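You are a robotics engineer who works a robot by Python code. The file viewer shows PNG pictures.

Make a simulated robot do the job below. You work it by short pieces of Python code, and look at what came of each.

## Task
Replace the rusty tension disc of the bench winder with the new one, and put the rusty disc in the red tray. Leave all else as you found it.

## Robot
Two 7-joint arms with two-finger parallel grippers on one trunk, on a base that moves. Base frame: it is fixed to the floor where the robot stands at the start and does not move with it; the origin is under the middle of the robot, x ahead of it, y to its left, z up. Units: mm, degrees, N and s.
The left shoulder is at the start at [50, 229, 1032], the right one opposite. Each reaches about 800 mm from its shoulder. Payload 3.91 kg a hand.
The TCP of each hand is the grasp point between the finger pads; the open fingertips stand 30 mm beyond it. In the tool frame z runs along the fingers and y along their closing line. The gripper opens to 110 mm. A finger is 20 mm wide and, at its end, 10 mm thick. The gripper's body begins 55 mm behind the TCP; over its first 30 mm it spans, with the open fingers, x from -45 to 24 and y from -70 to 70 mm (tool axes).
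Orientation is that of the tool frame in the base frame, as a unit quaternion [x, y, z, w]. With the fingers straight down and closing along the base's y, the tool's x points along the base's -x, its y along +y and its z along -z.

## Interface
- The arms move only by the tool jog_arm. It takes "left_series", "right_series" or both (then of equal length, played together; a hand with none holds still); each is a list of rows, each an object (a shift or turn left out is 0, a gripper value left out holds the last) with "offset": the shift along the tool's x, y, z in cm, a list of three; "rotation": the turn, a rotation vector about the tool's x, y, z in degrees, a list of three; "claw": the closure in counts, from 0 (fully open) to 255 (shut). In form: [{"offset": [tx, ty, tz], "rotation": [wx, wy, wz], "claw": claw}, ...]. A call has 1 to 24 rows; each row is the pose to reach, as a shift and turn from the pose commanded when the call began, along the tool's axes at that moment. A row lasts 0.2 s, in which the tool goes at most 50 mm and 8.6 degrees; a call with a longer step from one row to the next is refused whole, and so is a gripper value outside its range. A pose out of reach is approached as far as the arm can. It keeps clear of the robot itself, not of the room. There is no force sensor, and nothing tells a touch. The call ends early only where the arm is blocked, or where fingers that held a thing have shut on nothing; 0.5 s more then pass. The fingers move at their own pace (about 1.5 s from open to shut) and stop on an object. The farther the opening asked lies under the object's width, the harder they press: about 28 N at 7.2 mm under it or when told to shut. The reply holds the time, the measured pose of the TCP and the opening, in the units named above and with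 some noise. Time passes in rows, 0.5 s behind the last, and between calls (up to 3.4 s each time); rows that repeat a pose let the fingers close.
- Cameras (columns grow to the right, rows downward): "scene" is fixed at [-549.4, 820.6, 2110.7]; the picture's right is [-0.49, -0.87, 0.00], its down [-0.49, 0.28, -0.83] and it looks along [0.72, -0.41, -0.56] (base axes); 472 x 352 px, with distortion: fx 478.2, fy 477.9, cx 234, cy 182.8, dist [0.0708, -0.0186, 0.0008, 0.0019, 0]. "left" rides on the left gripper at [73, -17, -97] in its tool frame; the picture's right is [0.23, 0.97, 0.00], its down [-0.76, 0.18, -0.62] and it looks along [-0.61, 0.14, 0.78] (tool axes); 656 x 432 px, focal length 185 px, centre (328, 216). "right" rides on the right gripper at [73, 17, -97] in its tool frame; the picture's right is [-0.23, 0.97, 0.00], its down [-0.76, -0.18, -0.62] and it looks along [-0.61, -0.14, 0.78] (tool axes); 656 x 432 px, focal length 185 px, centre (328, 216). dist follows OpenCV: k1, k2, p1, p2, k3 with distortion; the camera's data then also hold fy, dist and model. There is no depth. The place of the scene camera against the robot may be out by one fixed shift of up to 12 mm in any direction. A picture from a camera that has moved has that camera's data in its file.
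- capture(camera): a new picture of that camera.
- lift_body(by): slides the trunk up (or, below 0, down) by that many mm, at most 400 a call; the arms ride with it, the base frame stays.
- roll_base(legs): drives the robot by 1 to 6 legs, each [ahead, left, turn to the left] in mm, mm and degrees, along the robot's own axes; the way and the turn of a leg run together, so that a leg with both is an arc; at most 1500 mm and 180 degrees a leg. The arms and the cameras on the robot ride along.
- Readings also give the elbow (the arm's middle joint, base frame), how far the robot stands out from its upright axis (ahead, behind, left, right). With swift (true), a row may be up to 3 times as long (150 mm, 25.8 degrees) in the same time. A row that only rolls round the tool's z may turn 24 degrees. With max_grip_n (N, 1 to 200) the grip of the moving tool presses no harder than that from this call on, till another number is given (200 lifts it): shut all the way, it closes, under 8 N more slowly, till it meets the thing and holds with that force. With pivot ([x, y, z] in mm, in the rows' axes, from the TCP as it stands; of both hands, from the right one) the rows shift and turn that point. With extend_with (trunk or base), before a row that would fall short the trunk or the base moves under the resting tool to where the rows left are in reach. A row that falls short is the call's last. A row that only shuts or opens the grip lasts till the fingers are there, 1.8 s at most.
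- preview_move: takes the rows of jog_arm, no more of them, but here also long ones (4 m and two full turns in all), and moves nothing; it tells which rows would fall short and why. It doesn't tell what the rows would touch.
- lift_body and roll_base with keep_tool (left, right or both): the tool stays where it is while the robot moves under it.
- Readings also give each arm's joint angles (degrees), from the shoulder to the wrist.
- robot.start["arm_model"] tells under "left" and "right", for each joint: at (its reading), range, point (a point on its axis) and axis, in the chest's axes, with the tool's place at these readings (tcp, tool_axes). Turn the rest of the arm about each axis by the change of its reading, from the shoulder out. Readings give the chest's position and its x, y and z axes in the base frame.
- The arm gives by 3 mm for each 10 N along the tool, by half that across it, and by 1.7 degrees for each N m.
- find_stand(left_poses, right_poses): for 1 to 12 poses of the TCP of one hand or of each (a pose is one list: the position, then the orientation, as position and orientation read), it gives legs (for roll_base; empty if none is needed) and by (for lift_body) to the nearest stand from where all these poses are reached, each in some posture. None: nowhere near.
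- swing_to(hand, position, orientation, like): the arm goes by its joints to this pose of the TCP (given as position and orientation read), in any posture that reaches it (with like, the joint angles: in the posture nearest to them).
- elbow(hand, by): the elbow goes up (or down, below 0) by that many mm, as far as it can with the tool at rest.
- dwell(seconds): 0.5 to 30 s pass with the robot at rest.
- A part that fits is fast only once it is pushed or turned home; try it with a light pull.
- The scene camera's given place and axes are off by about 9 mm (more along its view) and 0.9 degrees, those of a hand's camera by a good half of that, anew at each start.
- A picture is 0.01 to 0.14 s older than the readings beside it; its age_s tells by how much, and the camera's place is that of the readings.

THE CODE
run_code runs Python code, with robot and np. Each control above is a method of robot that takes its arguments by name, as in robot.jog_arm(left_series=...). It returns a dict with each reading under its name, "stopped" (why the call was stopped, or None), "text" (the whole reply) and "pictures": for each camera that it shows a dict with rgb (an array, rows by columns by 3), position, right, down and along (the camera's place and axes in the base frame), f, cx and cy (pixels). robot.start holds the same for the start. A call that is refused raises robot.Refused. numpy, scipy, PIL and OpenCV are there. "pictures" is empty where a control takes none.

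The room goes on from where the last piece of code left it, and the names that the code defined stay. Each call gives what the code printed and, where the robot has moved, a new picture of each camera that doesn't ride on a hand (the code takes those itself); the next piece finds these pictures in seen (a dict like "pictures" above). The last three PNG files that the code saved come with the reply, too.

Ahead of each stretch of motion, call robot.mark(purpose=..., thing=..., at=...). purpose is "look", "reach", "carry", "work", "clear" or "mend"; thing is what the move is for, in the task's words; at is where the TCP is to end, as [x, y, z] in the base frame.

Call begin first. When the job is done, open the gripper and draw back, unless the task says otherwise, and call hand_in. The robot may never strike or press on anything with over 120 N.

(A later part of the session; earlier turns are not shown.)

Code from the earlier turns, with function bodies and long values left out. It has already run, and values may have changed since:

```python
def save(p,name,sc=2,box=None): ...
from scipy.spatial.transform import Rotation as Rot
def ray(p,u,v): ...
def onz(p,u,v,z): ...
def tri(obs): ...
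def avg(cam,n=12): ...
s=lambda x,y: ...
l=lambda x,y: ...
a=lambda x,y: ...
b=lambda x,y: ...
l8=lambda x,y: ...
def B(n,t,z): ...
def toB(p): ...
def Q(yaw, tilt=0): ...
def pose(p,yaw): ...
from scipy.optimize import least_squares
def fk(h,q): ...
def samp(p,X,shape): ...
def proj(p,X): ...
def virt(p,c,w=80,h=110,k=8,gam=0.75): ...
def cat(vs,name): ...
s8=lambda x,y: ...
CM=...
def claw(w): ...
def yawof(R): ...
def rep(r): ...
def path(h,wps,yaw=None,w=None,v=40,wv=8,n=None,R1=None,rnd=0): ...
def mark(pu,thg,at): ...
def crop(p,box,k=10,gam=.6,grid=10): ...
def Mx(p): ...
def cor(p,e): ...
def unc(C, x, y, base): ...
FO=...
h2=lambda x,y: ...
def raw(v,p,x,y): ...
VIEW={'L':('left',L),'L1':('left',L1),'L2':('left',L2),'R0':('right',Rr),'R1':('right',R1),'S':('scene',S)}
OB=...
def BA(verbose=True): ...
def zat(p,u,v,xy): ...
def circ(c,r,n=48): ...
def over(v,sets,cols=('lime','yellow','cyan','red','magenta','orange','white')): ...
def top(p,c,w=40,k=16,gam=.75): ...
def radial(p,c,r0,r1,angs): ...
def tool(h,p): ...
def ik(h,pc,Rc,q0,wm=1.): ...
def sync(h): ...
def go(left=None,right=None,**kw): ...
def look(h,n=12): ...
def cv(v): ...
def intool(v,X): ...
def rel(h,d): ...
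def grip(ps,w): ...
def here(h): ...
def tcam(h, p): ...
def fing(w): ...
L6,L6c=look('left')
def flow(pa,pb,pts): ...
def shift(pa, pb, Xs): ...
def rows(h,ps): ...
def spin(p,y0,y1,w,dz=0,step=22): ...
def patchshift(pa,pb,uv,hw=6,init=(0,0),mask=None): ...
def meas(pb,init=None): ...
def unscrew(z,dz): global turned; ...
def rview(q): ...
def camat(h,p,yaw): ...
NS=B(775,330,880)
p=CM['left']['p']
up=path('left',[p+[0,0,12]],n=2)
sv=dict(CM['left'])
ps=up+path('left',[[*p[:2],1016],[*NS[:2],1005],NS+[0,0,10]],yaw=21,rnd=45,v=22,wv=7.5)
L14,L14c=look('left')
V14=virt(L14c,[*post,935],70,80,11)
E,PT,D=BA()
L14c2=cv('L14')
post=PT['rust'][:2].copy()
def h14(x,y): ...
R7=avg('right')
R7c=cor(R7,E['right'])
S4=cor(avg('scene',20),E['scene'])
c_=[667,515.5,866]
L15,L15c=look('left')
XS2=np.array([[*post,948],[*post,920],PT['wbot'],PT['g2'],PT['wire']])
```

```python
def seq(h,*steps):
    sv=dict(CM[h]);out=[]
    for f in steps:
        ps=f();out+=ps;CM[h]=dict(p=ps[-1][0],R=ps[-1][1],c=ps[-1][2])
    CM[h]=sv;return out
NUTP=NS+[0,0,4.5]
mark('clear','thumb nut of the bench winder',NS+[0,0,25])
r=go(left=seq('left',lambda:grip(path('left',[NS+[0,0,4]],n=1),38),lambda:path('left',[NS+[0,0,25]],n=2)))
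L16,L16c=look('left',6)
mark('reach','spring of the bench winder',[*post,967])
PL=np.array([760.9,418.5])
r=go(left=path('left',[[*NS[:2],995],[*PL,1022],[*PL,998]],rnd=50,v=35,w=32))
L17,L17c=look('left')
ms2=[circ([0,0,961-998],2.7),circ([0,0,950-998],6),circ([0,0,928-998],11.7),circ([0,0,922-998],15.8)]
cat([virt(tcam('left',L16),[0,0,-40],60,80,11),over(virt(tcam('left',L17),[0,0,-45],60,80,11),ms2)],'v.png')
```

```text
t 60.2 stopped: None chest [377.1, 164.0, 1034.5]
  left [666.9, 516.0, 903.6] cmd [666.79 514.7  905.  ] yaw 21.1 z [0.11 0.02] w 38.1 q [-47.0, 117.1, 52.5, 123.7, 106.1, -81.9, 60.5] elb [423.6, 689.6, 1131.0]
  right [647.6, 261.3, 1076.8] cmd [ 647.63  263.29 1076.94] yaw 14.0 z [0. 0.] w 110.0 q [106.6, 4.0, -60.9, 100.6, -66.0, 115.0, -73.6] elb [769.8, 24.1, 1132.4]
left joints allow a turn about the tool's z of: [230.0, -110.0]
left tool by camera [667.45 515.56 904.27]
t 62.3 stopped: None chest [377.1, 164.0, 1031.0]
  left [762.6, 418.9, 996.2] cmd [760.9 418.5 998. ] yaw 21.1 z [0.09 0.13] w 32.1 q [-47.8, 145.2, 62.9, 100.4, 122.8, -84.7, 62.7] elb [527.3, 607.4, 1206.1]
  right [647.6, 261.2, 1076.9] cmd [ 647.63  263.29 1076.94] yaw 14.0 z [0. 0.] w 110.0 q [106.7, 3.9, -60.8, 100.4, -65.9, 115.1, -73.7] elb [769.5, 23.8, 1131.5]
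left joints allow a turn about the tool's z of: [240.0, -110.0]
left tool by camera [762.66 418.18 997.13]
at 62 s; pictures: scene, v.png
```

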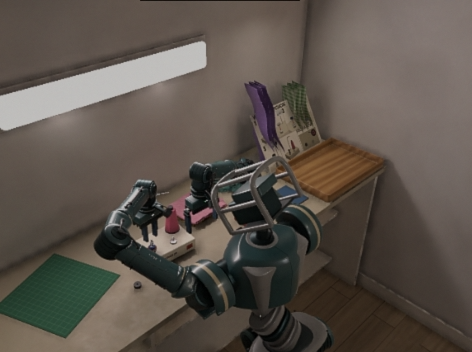

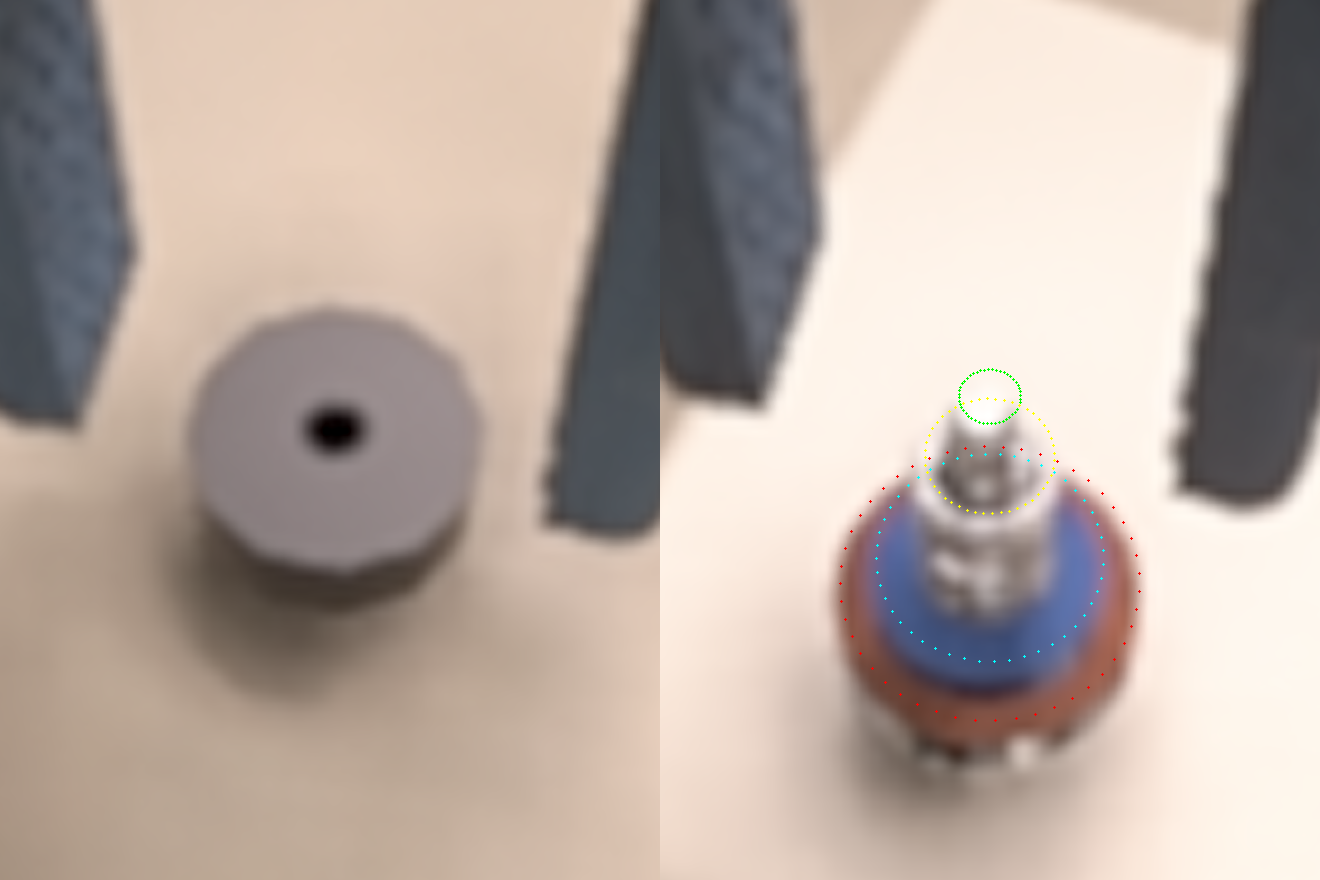

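```python
SP=np.array([759.6,418.5,966.5])
r=go(left=grip(path('left',[SP],n=4,w=26),0),max_grip_n=14)
L18,L18c=look('left')
def stack(z,parts=((961,2.7),(950,6),(928,11.7),(922,15.8))): return [circ([0,0,a_-z],b_) for a_,b_ in parts]
V18=virt(tcam('left',L18),[0,0,-30],60,80,11)
cat([over(V18,stack(966))],'v.png')
```

```text
t 64.4 stopped: None chest [377.1, 164.1, 1031.0]
  left [760.1, 419.9, 964.1] cmd [759.6 418.5 966.5] yaw 21.1 z [0.09 0.13] w 12.5 q [-49.7, 144.6, 60.8, 103.7, 120.3, -80.4, 64.3] elb [531.8, 607.8, 1194.4]
  right [647.7, 261.3, 1076.8] cmd [ 647.63  263.29 1076.94] yaw 14.0 z [0. 0.] w 110.0 q [106.7, 3.9, -60.8, 100.4, -65.9, 115.1, -73.7] elb [769.5, 23.8, 1131.5]
left joints allow a turn about the tool's z of: [240.0, -110.0]
left tool by camera [760.7  417.96 964.29]
at 64 s; pictures: scene, v.png
```

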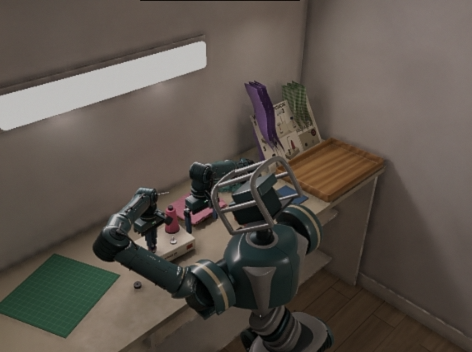

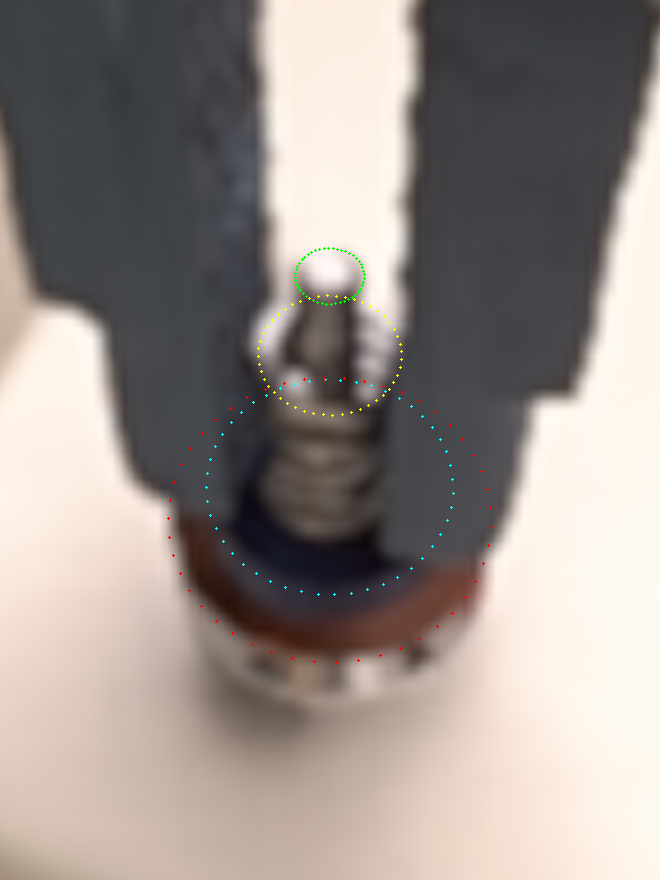

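```python
LW=np.array([789,614,915.])
for y in (-46,-42,-38): print(y,proj(camat('left',LW,y),[[*post,z] for z in(905,935,960,990)]).round().tolist())
mark('carry','spring of the bench winder',LW)
r=go(left=path('left',[SP+[0,0,42]],v=9))
L19,L19c=look('left')
V19=virt(tcam('left',L19),[0,0,-30],60,80,11)
cat([over(V18,stack(964.3)),over(V19,stack(1007.5))],'v.png')
```

```text
-46 [[151.0, 271.0], [126.0, 300.0], [99.0, 331.0], [55.0, 381.0]]
-42 [[138.0, 263.0], [110.0, 292.0], [79.0, 324.0], [28.0, 377.0]]
-38 [[124.0, 254.0], [92.0, 284.0], [57.0, 316.0], [-3.0, 372.0]]
t 66.0 stopped: None chest [377.2, 164.2, 1031.5]
  left [757.4, 417.4, 1008.6] cmd [ 759.6  418.5 1008.5] yaw 21.1 z [0.09 0.13] w 12.5 q [-46.8, 144.9, 63.8, 100.3, 123.7, -86.1, 62.9] elb [520.8, 603.4, 1209.2]
  right [647.7, 261.5, 1076.8] cmd [ 647.63  263.29 1076.94] yaw 14.0 z [0. 0.] w 110.0 q [106.7, 3.9, -60.8, 100.5, -65.9, 115.1, -73.7] elb [768.4, 22.4, 1130.6]
left joints allow a turn about the tool's z of: [240.0, -110.0]
left tool by camera [ 759.41  417.61 1010.  ]
at 66 s; pictures: scene, v.png
```

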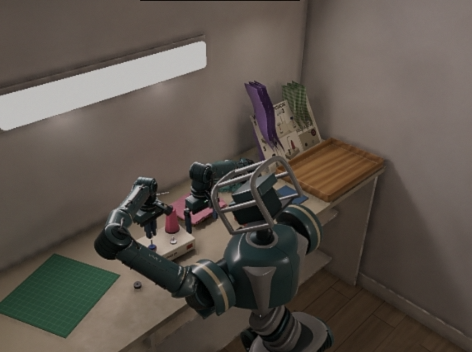

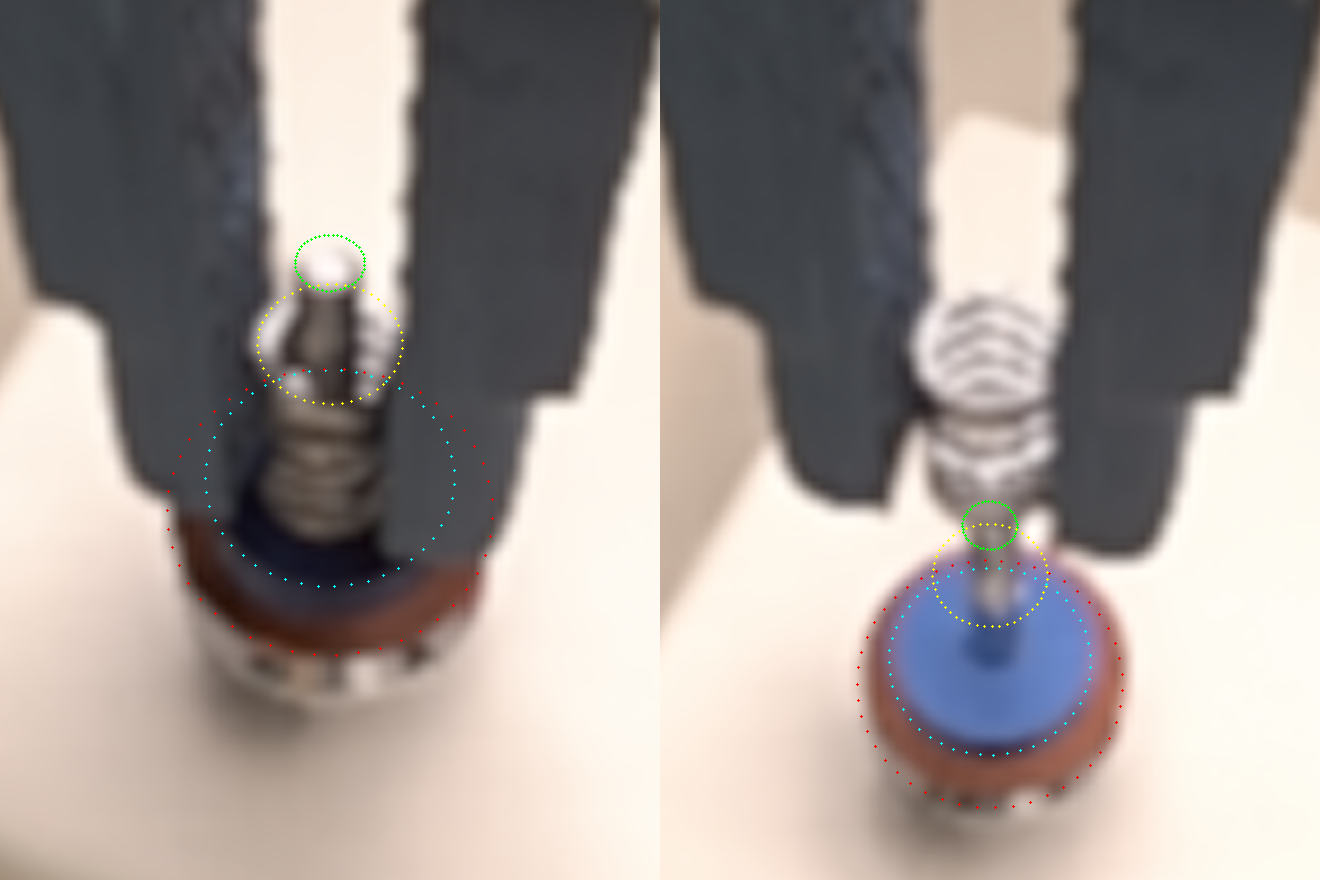

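```python
pl=path('left',[[775,520,1010],LW],yaw=-42,rnd=60,v=30,wv=7.5)
PR=np.array([760.5,420.3])
pr=here('right')*5+path('right',[[*PR,1000]],w=40,v=32,yaw=14)
mark('reach','blue washer of the bench winder',[*post,953])
r=go(left=pl,right=pr)
L20,L20c=look('left');R8,R8c=look('right');save(L20,'l.png')
def wst(parts=((961,2.7),(928,11.7),(922,15.8),(912.5,15.8))): return [circ([*post,a_],b_) for a_,b_ in parts]
V20=virt(L20c,[*post,950],70,90,10);W8=virt(R8c,[*post,945],70,90,10)
cat([over(V20,wst()),over(W8,wst())],'v.png');save(R8,'r.png')
```

```text
t 69.0 stopped: None chest [377.7, 163.0, 1032.9]
  left [786.6, 614.5, 913.0] cmd [789. 614. 915.] yaw -42.1 z [-0.11  0.04] w 12.5 q [-55.4, 130.3, 50.6, 85.9, 112.6, -80.8, -29.3] elb [492.2, 659.6, 1145.3]
  right [761.1, 416.6, 999.3] cmd [ 760.5  420.3 1000. ] yaw 14.0 z [-0.2  -0.26] w 39.9 q [109.5, -16.8, -85.5, 52.8, -74.0, 100.3, -108.3] elb [720.0, 126.1, 1131.3]
left joints allow a turn about the tool's z of: [140.0, -210.0]
right joints allow a turn about the tool's z of: [290.0, -60.0]
left tool by camera [786.43 614.83 913.44]
right tool by camera [761.07 417.37 999.79]
at 69 s; pictures: scene, l.png, v.png, r.png
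```

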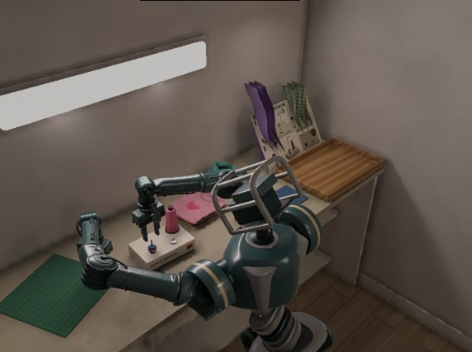

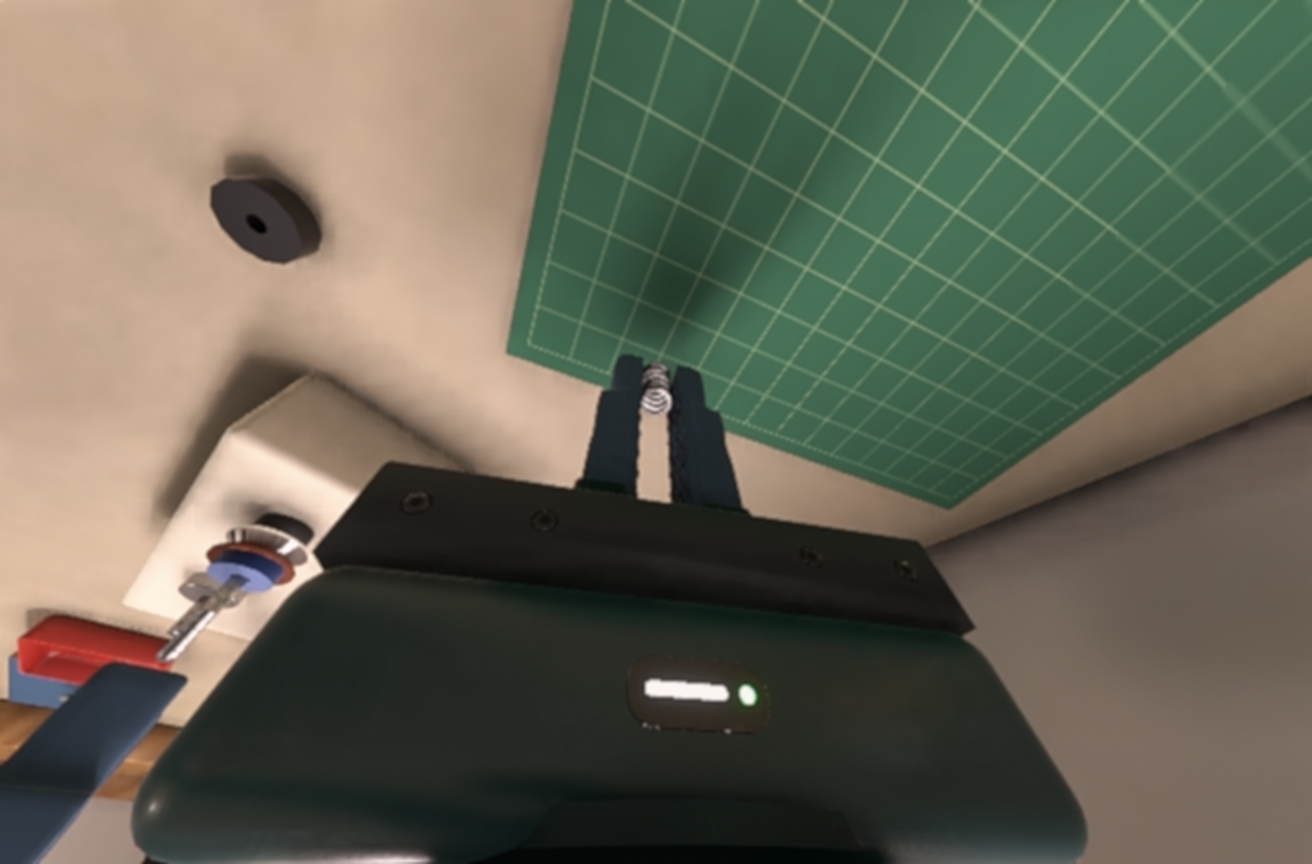

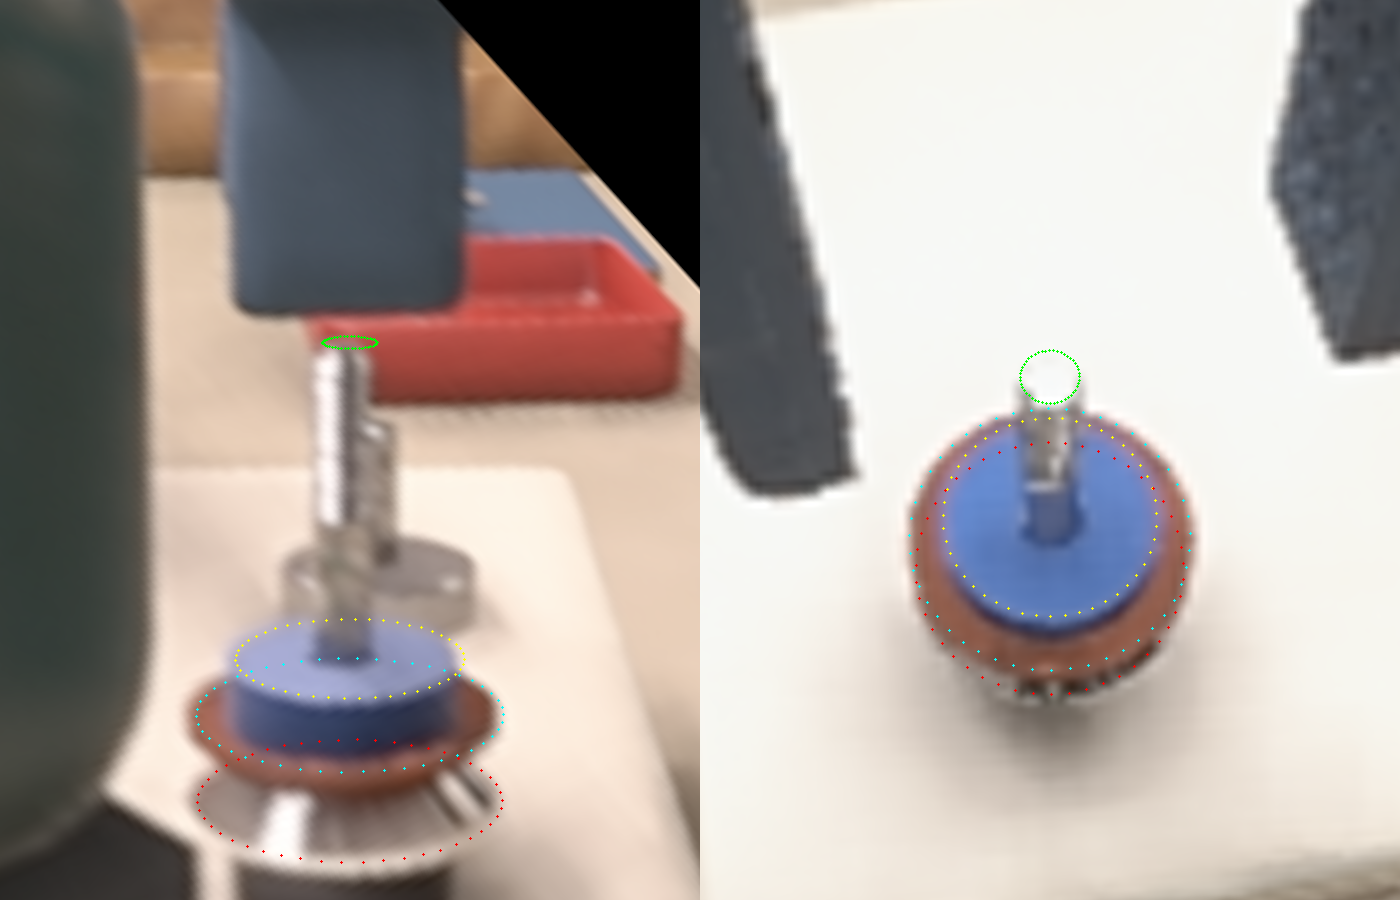

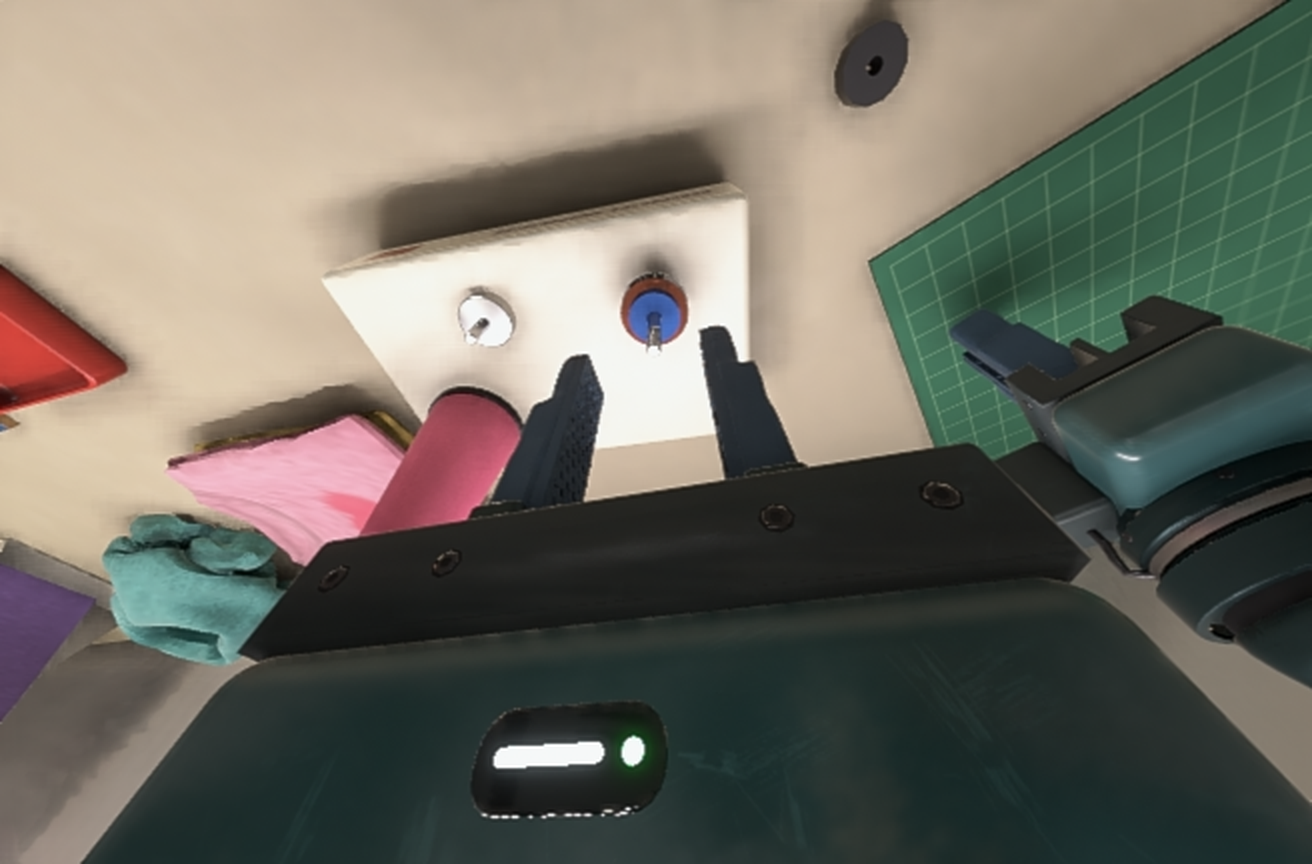

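```python
PR=np.array([759.4,421.9])
r=go(right=path('right',[[*PR,955.0]],w=36,v=12))
VIEW.update(L20=('left',L20),R8=('right',R8))
OB['rust']['L20']=raw(V20,L20c,343,713);OB['rust']['R8']=raw(W8,R8c,352,541)
OB['g1'].update(L20=h2(506,353),R8=h2(868,261));OB['pin']['R8']=h2(471,336);OB['pin']['L20']=raw(V20,L20c,376,425)
OB['nut2']={'L20':h2(257,223),'R8':h2(874,66),'L14':h2(655,394)};OB['nut2'].pop('L14')
OB['tip']={'L14':raw(V14,L14c,385,148),'L20':raw(V20,L20c,340,353)}
FO+=[('right',40,1,1,raw(W8,R8c,158,478)),('right',40,-1,1,raw(W8,R8c,637,361)),('right',40,-1,-1,raw(W8,R8c,571,190))]
E,PT,D=BA()
def rfing(p,w,yaw=14): 
    return np.array([np.array(p)+Rot.from_euler('z',yaw,degrees=True).apply([x,w/2+.5+y,z-30]) for x,y,z in [(x,y,0) for x in np.linspace(-9.3,9.3,9) for y in (0,7)]+[(x,5,z) for x in(-10,10) for z in range(3,25,3)]])
L21,_=look('left');R9,R9c=look('right');LO=cv('L20');L21c=dict(LO,rgb=L21['rgb'])
tp_=tool('right',R9)[0]
cat([over(virt(L21c,[*post,935],70,70,10),wst()+[rfing(tp_,36)]),over(virt(R9c,[*post,930],70,70,10),wst())],'v.png')
```

```text
t 70.2 stopped: None chest [377.7, 163.1, 1032.9]
  left [786.6, 614.6, 912.9] cmd [789. 614. 915.] yaw -42.1 z [-0.11  0.04] w 12.5 q [-55.4, 130.3, 50.6, 85.9, 112.6, -80.8, -29.3] elb [492.2, 659.6, 1145.3]
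  right [759.1, 420.2, 954.2] cmd [759.4 421.9 955. ] yaw 14.0 z [-0.01  0.11] w 36.2 q [105.1, -15.6, -88.3, 57.8, -76.4, 95.6, -105.7] elb [730.2, 124.2, 1108.7]
right joints allow a turn about the tool's z of: [280.0, -60.0]
{'left': array([ 0.52, -0.33, -6.92, -0.19,  0.07,  0.19]), 'right': array([ 3.24,  2.56,  5.26, -1.01,  0.02, -0.17]), 'scene': array([-0.63,  2.15, -4.95,  0.09,  0.17, -0.47])} [-0.74  0.84  0.04] sd [0.39 0.55 0.84 0.16 0.12 0.1  0.36 0.61 0.83 0.2  0.12 0.1 ]
{'g1': array([753.12, 550.75, 851.09]), 'g2': array([570.53, 786.97, 850.98]), 'g3': array([805.25, 966.32, 853.87]), 'wf': array([715.77, 460.36, 896.57]), 'wb': array([847.54, 484.42, 899.49]), 'wire': array([857.31, 361.19, 901.81]), 'rust': array([760.68, 418.85, 921.78]), 'pin': array([772.28, 329.45, 928.31]), 'm1': array([ 758.68, -149.43,  857.4 ]), 'm3': array([ 938.96, -309.85,  858.71]), 'new': array([ 836.08, -184.8 ,  874.46]), 'nut': array([760.3 , 419.18, 965.4 ]), 'wbot': array([713.37, 457.84, 854.48]), 'nut2': array([668.22, 515.38, 863.27]), 'tip': array([761.3 , 418.79, 960.48])}
{'L': array([-0.  ,  0.11, -0.14, -0.01, -0.01, -0.05]), 'L1': array([ 0.04, -0.02, -0.71,  0.  , -0.03, -0.07]), 'L2': array([-0.41, -0.1 , -0.41, -0.  ,  0.02,  0.04]), 'R0': array([ 0.13, -0.03, -0.15, -0.  ,  0.05, -0.01]), 'R1': array([ 0.2 ,  0.02, -0.02, -0.  , -0.05,  0.01]), 'L3': array([ 0.29,  0.14,  0.04,  0.01,  0.  , -0.03]), 'L4': array([ 0.09, -0.07, -0.01,  0.  ,  0.  ,  0.  ]), 'R3': array([-0.07, -0.07,  0.81, -0.  , -0.01,  0.07]), 'L6': array([ 0.48,  0.01,  1.  , -0.01,  0.04,  0.02]), 'L14': array([-0.63, -0.09,  1.69, -0.  , -0.01,  0.03]), 'L20': array([ 0.13, -0.27, -0.21,  0.02,  0.  ,  0.02]), 'R8': array([-0.28,  1.06, -0.63, -0.03, -0.01, -0.01])}
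[(('wf', 'S'), array([-0.2,  0.7])), (('wbot', 'L3'), array([ 0.3, -1. ])), (('wbot', 'L1'), array([0.8, 0.3]))]
left tool by camera [786.44 614.95 913.34]
right tool by camera [759.77 421.04 953.9 ]
at 70 s; pictures: scene, v.png
```

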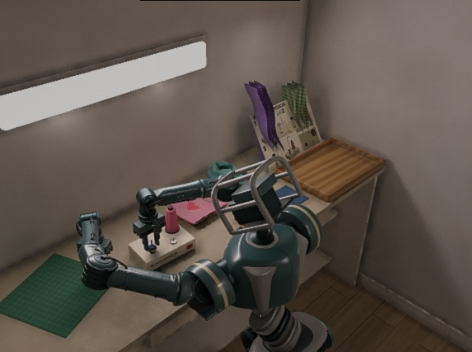

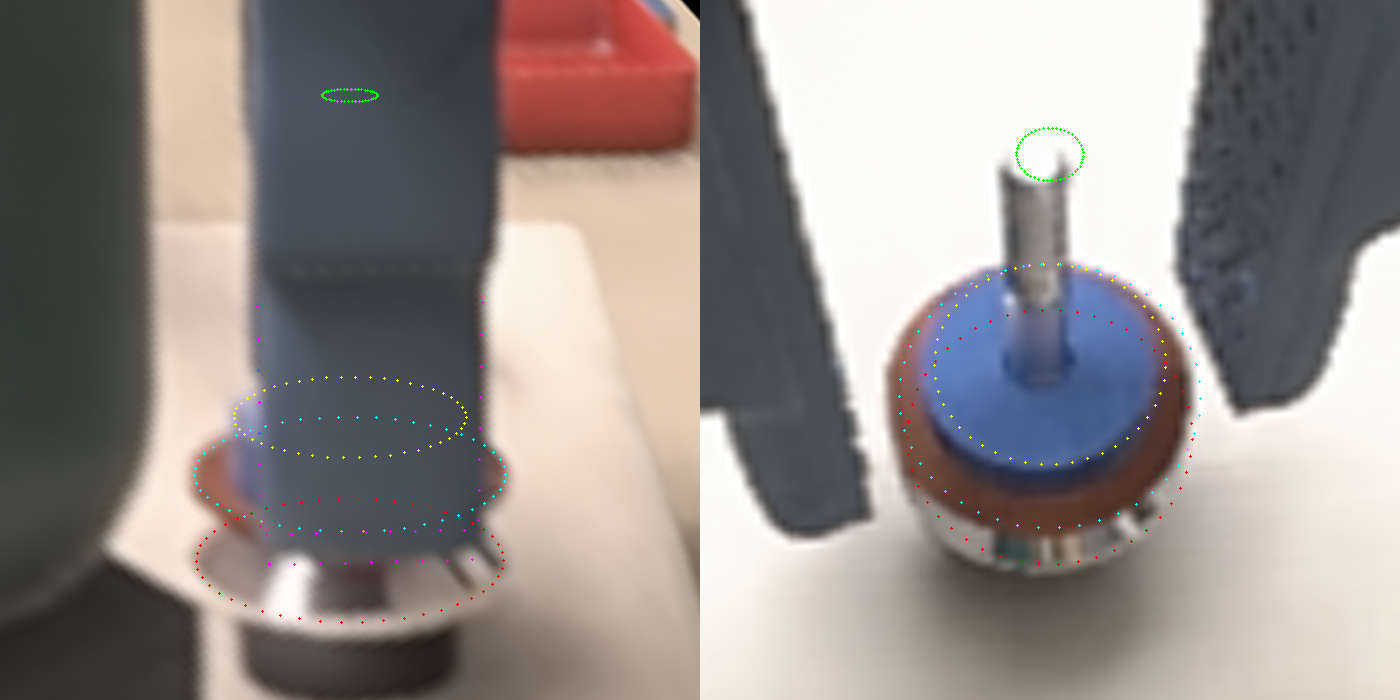

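```python
from scipy.ndimage import gaussian_filter1d as gf
def fitc(p,c,r,ch,angs=np.arange(0,360,6.),span=2.5,sign=-1,fixr=False):
    c=np.array(c,float)
    for it in range(3):
        rs=np.arange(r-span,r+span,.05);A=np.radians(angs)
        X=c+np.stack([np.outer(np.cos(A),rs).ravel(),np.outer(np.sin(A),rs).ravel(),np.zeros(len(A)*len(rs))],1)
        g=sign*gf(ch(samp(p,X,(len(A),len(rs)))),6,axis=1,order=1,mode='nearest');re=rs[g.argmax(1)]
        P_=c[:2]+np.stack([re*np.cos(A),re*np.sin(A)],1)
        s_=least_squares(lambda x:np.linalg.norm(P_-x[:2],axis=1)-(r if fixr else x[2]),[*c[:2],r],loss='cauchy',f_scale=.2)
        c[:2]=s_.x[:2];r=s_.x[2];span=max(1.2,span*.7)
    return c,round(r,2),round(float(np.median(np.abs(s_.fun))),2)
blue=lambda im:(im[...,2]-im[...,0])
red=lambda im:(im[...,0]-im[...,1])/(im.sum(-1)+30)
lum=lambda im:im.mean(-1)
T9=tcam('right',R9);T8=tcam('right',R8)
print(fitc(T9,[0,0,-26],12,blue),fitc(T9,[0,0,-32],16,red))
print(fitc(T8,[0,1,-71.5],12,blue),fitc(T8,[0,1,-77.5],16,red))
cat([over(virt(T9,[0,0,-25],70,70,12),stack(954,((960.5,2.7),(928,12),(922,16),(928,3.5)))+[fing(36.2)])],'v.png')
```

```text
(array([  0.24,  -0.75, -26.  ]), np.float64(11.92), 0.08) (array([  0.65,  -0.74, -32.  ]), np.float64(16.08), 0.37)
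(array([ -0.97,   2.37, -71.5 ]), np.float64(12.02), 0.18) (array([ -0.39,   2.42, -77.5 ]), np.float64(16.14), 0.26)
at 70 s; pictures: v.png
```

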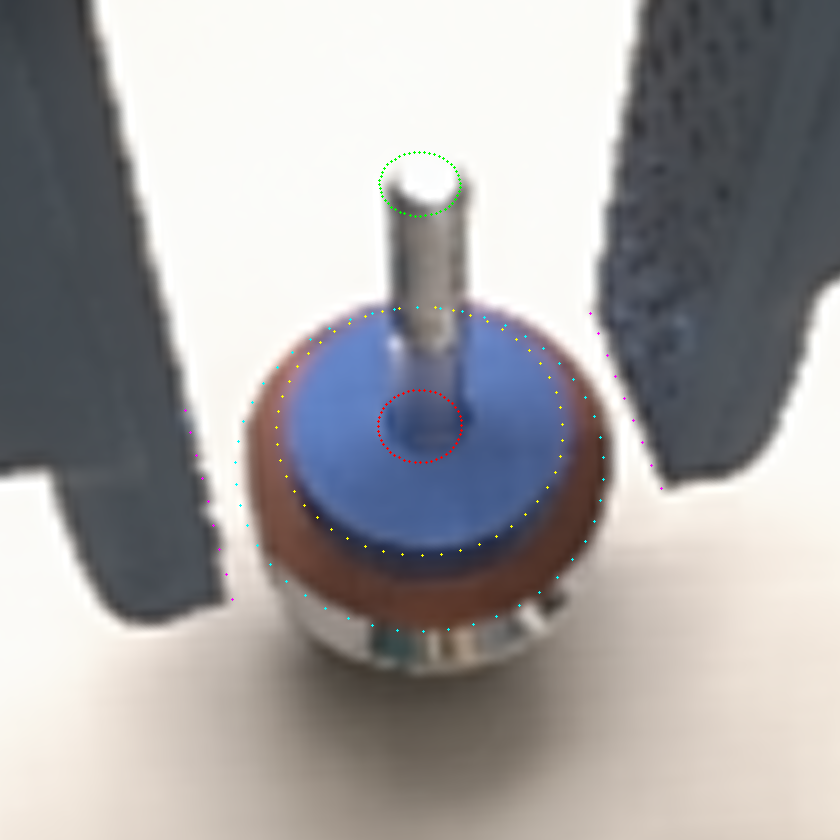

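```python
def relu(h,d): return rel(h,[-d[0],d[1],-d[2]])
FP=relu('right',[.3,-.7,-.5])
r=go(right=grip(path('right',[FP],n=1),0),max_grip_n=12)
R10,_=look('right');T10=tcam('right',R10)
print(fitc(T10,[0,0,-25.6],12,blue))
L22,_=look('left',6)
def side(q,z=935,h=70): return virt(dict(LO,rgb=q['rgb']),[*post,z],70,h,10)
cat([side(L22),over(virt(T10,[0,0,-25],70,70,10),stack(953.6,((960.5,2.7),(928,12),(922,16),(928,3.5))))],'v.png')
```

```text
t 71.5 stopped: None chest [377.6, 163.0, 1032.9]
  left [786.6, 614.5, 913.0] cmd [789. 614. 915.] yaw -42.1 z [-0.11  0.04] w 12.5 q [-55.4, 130.3, 50.6, 85.9, 112.6, -80.8, -29.3] elb [492.2, 659.6, 1145.3]
  right [760.0, 419.4, 953.2] cmd [759.86 421.29 954.5 ] yaw 14.0 z [0. 0.] w 23.4 q [105.0, -15.7, -88.4, 57.6, -76.5, 95.6, -105.9] elb [730.2, 124.2, 1108.7]
right joints allow a turn about the tool's z of: [280.0, -60.0]
right tool by camera [761.02 420.77 953.01]
(array([ -0.12,  -0.11, -25.6 ]), np.float64(11.83), 0.09)
left tool by camera [786.45 614.96 913.35]
at 72 s; pictures: scene, v.png
```

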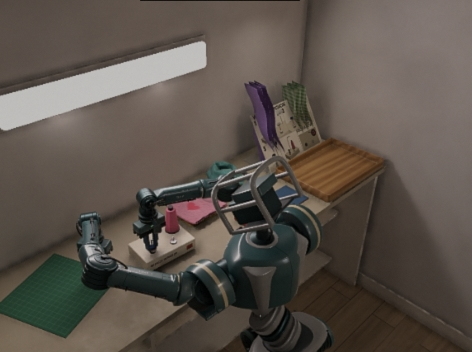

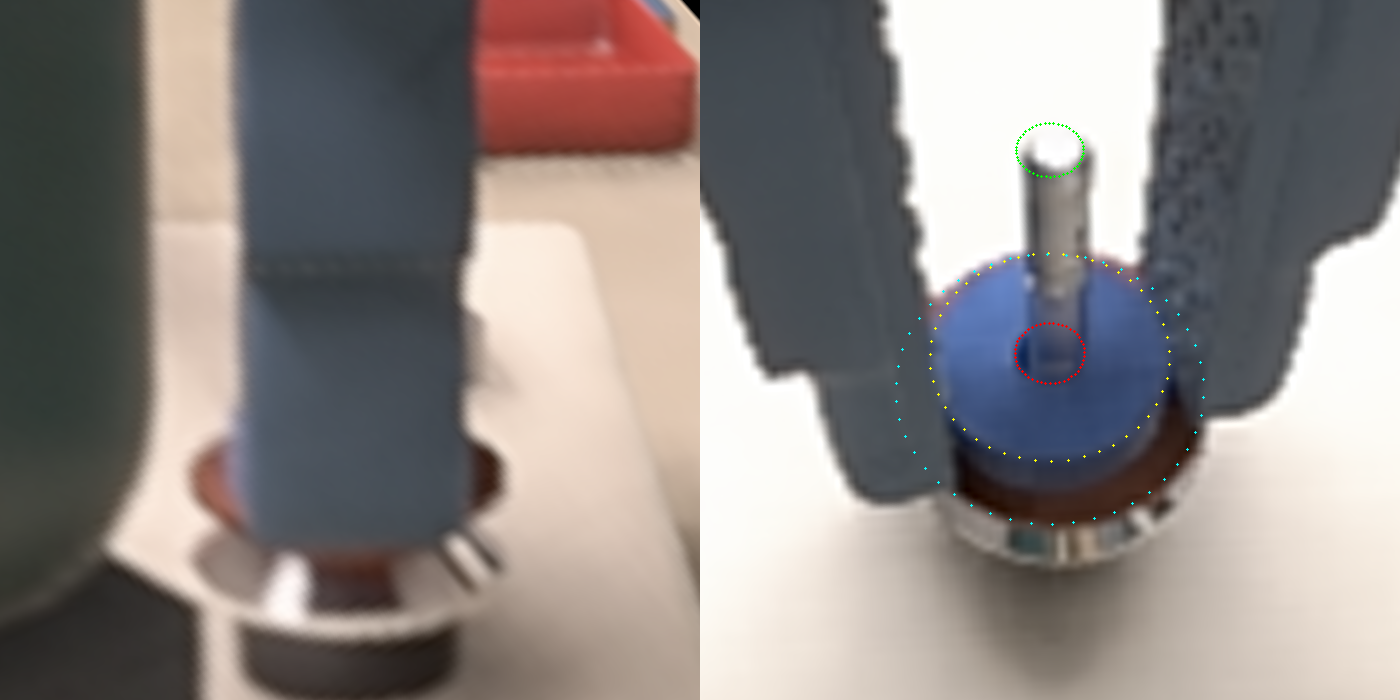

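```python
FS=B(735,150,884)
mark('carry','blue washer of the bench winder',FS)
r=go(right=path('right',[FP+[0,0,48]],v=8))
R11,_=look('right');T11=tcam('right',R11)
print(fitc(T11,[0,0,-25.6],12,blue,angs=np.arange(-100,100,6.)))
L23,_=look('left')
cat([side(L23,950,90),over(virt(T11,[0,0,-35],70,90,10),stack(1002,((960.5,2.7),(922,16)))+stack(953.6,((928,12),(928,3.5))))],'v.png')
```

```text
t 73.4 stopped: None chest [377.6, 163.0, 1032.9]
  left [786.6, 614.6, 913.0] cmd [789. 614. 915.] yaw -42.1 z [-0.11  0.04] w 12.5 q [-55.4, 130.3, 50.6, 85.9, 112.6, -80.8, -29.3] elb [492.2, 659.6, 1145.3]
  right [759.1, 420.7, 1001.7] cmd [ 759.86  421.29 1002.5 ] yaw 14.0 z [-0.01  0.11] w 23.4 q [109.7, -17.4, -85.2, 52.0, -74.3, 100.3, -108.4] elb [718.4, 128.8, 1135.6]
right joints allow a turn about the tool's z of: [290.0, -60.0]
right tool by camera [ 759.16  421.15 1003.24]
(array([  0.32,  -0.17, -25.6 ]), np.float64(11.52), 0.12)
left tool by camera [786.36 614.96 913.35]
at 73 s; pictures: scene, v.png
```

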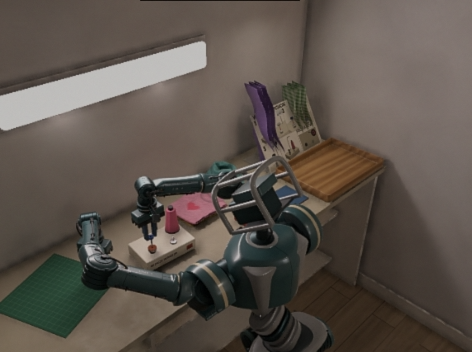

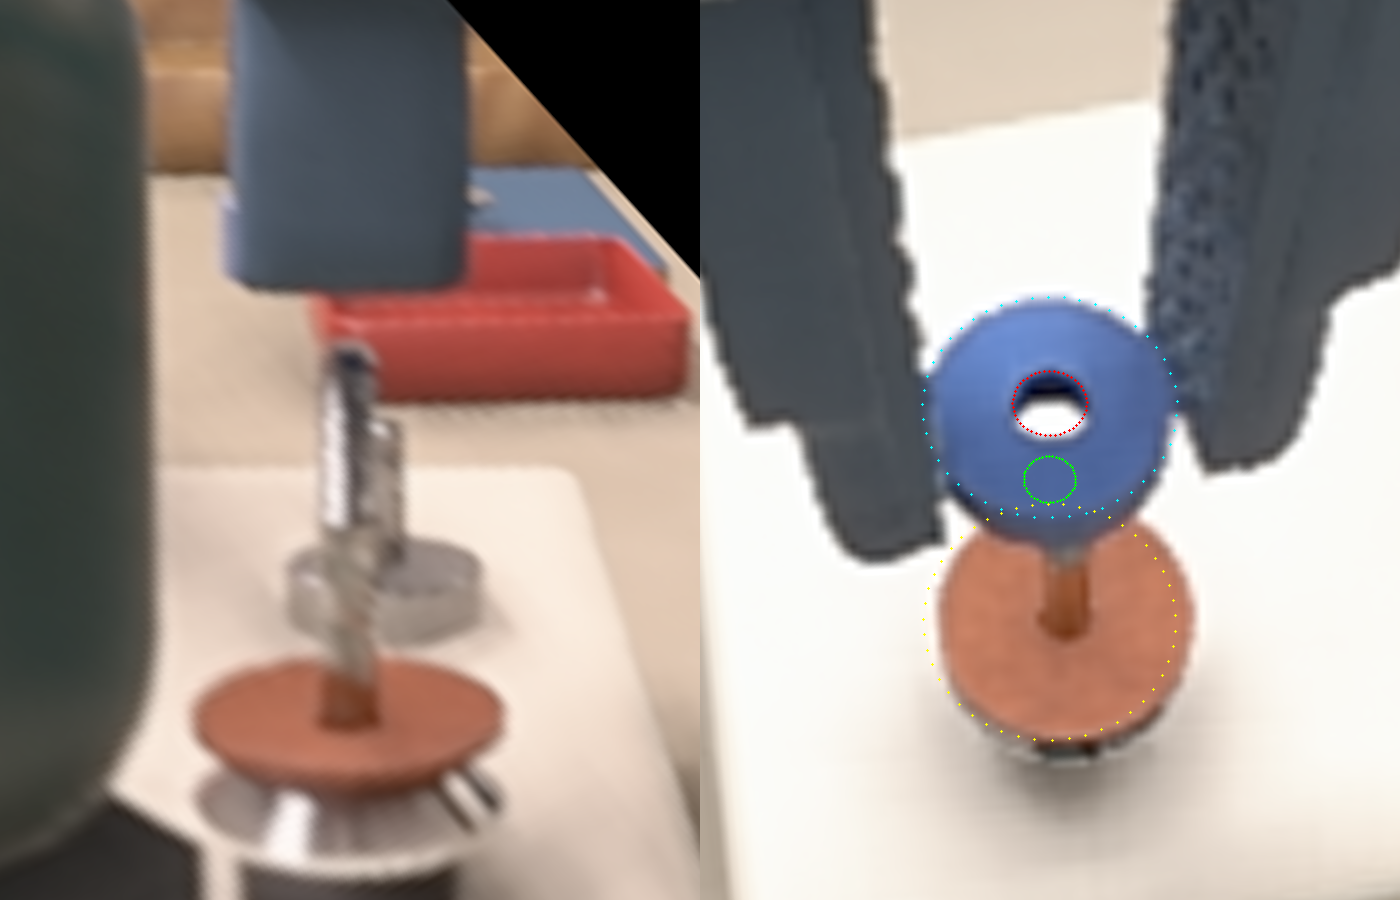

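```python
FS=B(735,150,880.5)
ps=seq('right',lambda:path('right',[[*FS[:2],1003],FS+[0,0,10]],rnd=70,v=32),lambda:path('right',[FS],n=3))
r=go(right=ps)
R12,_=look('right',6);T12=tcam('right',R12)
cat([over(virt(T12,[0,0,-30],70,70,10),stack(953.6,((928,12),(928,3.5))))],'v.png')
```

```text
t 75.8 stopped: None chest [377.3, 162.9, 1033.4]
  left [786.3, 614.4, 913.3] cmd [789. 614. 915.] yaw -42.1 z [-0.11  0.04] w 12.5 q [-55.5, 130.3, 50.6, 85.9, 112.6, -80.7, -29.3] elb [491.6, 663.2, 1143.4]
  right [673.6, 330.1, 881.7] cmd [673.46 330.43 880.5 ] yaw 14.0 z [-0.01  0.11] w 23.4 q [100.3, 0.2, -92.3, 99.8, -80.3, 86.0, -80.9] elb [772.2, 46.7, 1090.1]
right joints allow a turn about the tool's z of: [290.0, -90.0]
right tool by camera [674.3  329.99 881.43]
at 76 s; pictures: scene, v.png
```

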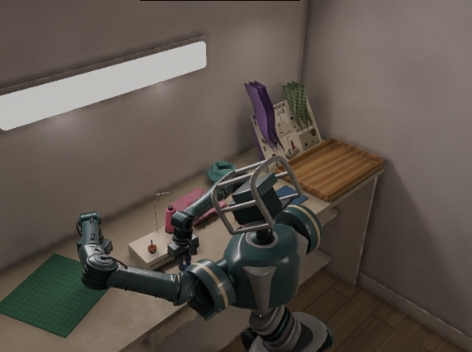

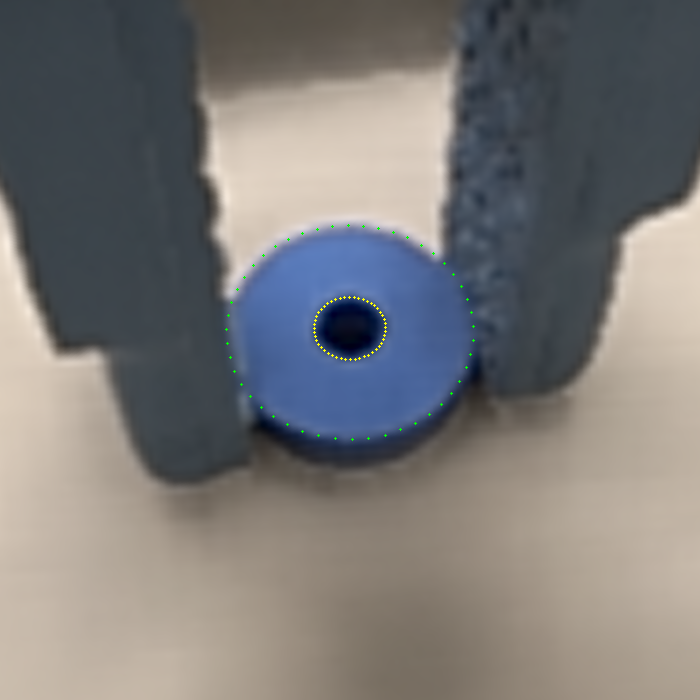

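```python
mark('clear','blue washer of the bench winder',FS+[0,0,20])
r=go(right=[(FS,Q(14),claw(44))])
R13,_=look('right',6)
RP=np.array([759.9,421.0,949.0])
mark('reach','rusty tension disc',RP)
r=go(right=seq('right',lambda:path('right',[[*FS[:2],1000],[*RP[:2],1018],[*RP[:2],990]],rnd=50,v=36),lambda:path('right',[RP],n=4)))
R14,_=look('right');T14=tcam('right',R14)
print(fitc(T14,[0,0,-26],16,red))
L24,_=look('left',6)
cat([over(side(L24),wst()+[rfing(tool('right',R14)[0],44)]),over(virt(T14,[0,0,-25],70,70,10),stack(948,((960.5,2.7),(922,16),(922,3.5))))],'v.png')
```

```text
t 76.6 stopped: None chest [377.6, 163.2, 1033.2]
  left [786.5, 614.7, 912.9] cmd [789. 614. 915.] yaw -42.1 z [-0.11  0.04] w 12.5 q [-55.5, 130.3, 50.6, 85.9, 112.6, -80.7, -29.3] elb [491.6, 663.2, 1143.4]
  right [672.5, 330.2, 880.7] cmd [673.46 330.43 880.5 ] yaw 14.0 z [-0.01  0.11] w 43.9 q [100.2, 0.1, -92.4, 99.8, -80.4, 85.8, -80.8] elb [772.9, 47.0, 1088.3]
right joints allow a turn about the tool's z of: [290.0, -90.0]
right tool by camera [672.28 331.89 879.21]
t 79.4 stopped: None chest [377.7, 163.0, 1033.2]
  left [786.6, 614.6, 912.9] cmd [789. 614. 915.] yaw -42.1 z [-0.11  0.04] w 12.5 q [-55.5, 130.3, 50.6, 85.9, 112.6, -80.7, -29.3] elb [491.6, 663.2, 1143.4]
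  right [761.1, 420.4, 948.5] cmd [759.9 421.  949. ] yaw 14.0 z [-0.01  0.11] w 44.3 q [104.0, -15.7, -88.0, 57.7, -77.6, 95.5, -105.7] elb [729.8, 122.1, 1107.0]
right joints allow a turn about the tool's z of: [280.0, -60.0]
right tool by camera [760.76 421.4  949.37]
(array([ -1.64,  -0.97, -26.  ]), np.float64(16.12), 0.21)
left tool by camera [786.44 614.95 913.34]
at 79 s; pictures: scene, v.png
```

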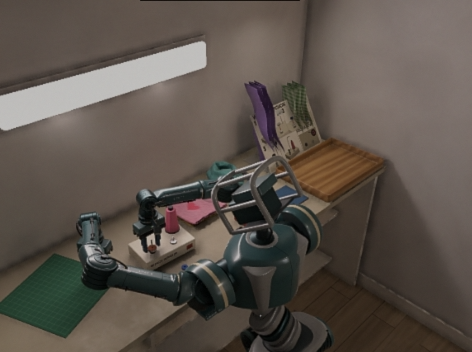

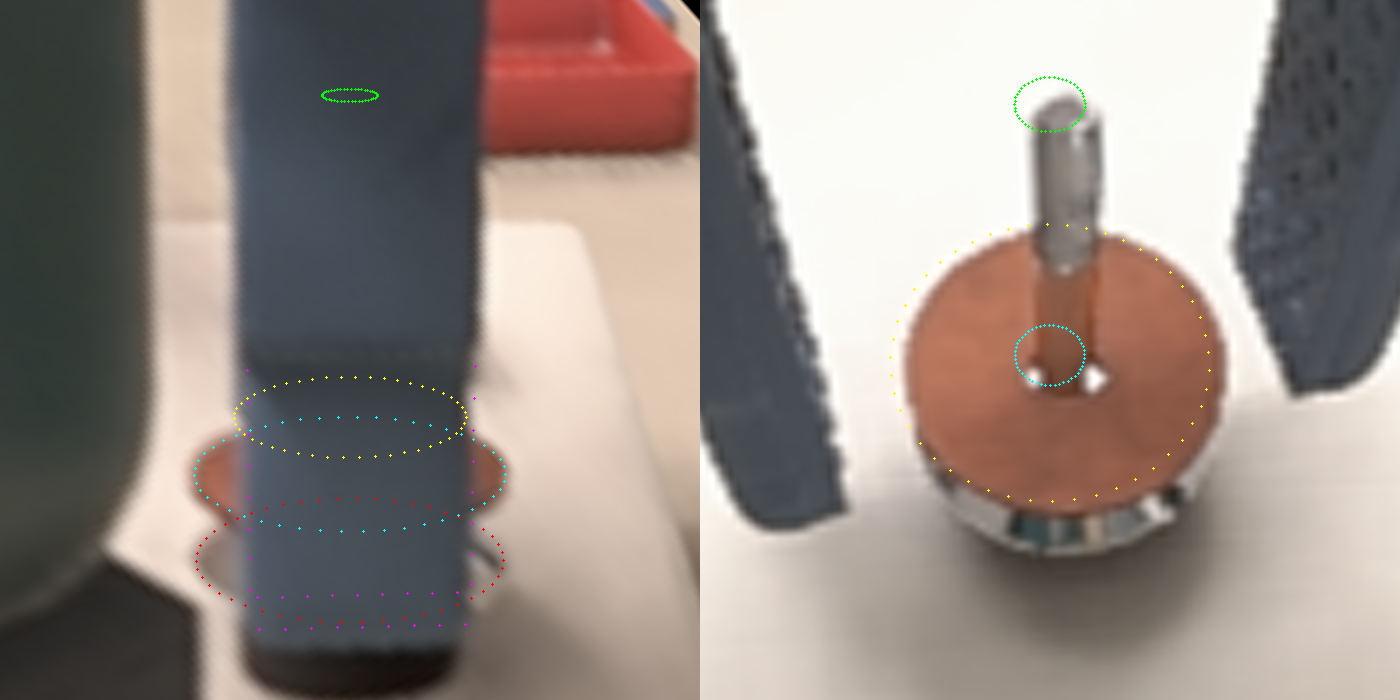

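```python
RP=relu('right',[-1.6,-1.0,0])
r=go(right=grip(path('right',[RP],n=1),0),max_grip_n=16)
R15,_=look('right');T15=tcam('right',R15)
print(fitc(T15,[0,0,-25.3],16,red,angs=np.r_[-50:50:5,140:220:5]*1.))
L25,_=look('left',6)
cat([over(side(L25),wst()),over(virt(T15,[0,0,-25],70,70,10),stack(947.3,((960.5,2.7),(922,16),(922,3.5))))],'v.png')
```

```text
t 80.8 stopped: None chest [377.6, 163.0, 1033.2]
  left [786.6, 614.6, 913.0] cmd [789. 614. 915.] yaw -42.1 z [-0.11  0.04] w 12.5 q [-55.4, 130.3, 50.6, 85.9, 112.6, -80.7, -29.3] elb [491.6, 663.2, 1143.4]
  right [758.4, 419.0, 948.2] cmd [758.59 419.64 949.  ] yaw 14.1 z [0. 0.] w 32.1 q [104.0, -15.3, -88.0, 58.7, -77.6, 95.4, -105.2] elb [732.0, 121.9, 1106.3]
right joints allow a turn about the tool's z of: [280.0, -60.0]
right tool by camera [758.4  419.08 949.42]
(array([  0.86,   0.49, -25.3 ]), np.float64(16.14), 0.13)
left tool by camera [786.44 614.95 913.34]
at 81 s; pictures: scene, v.png
```

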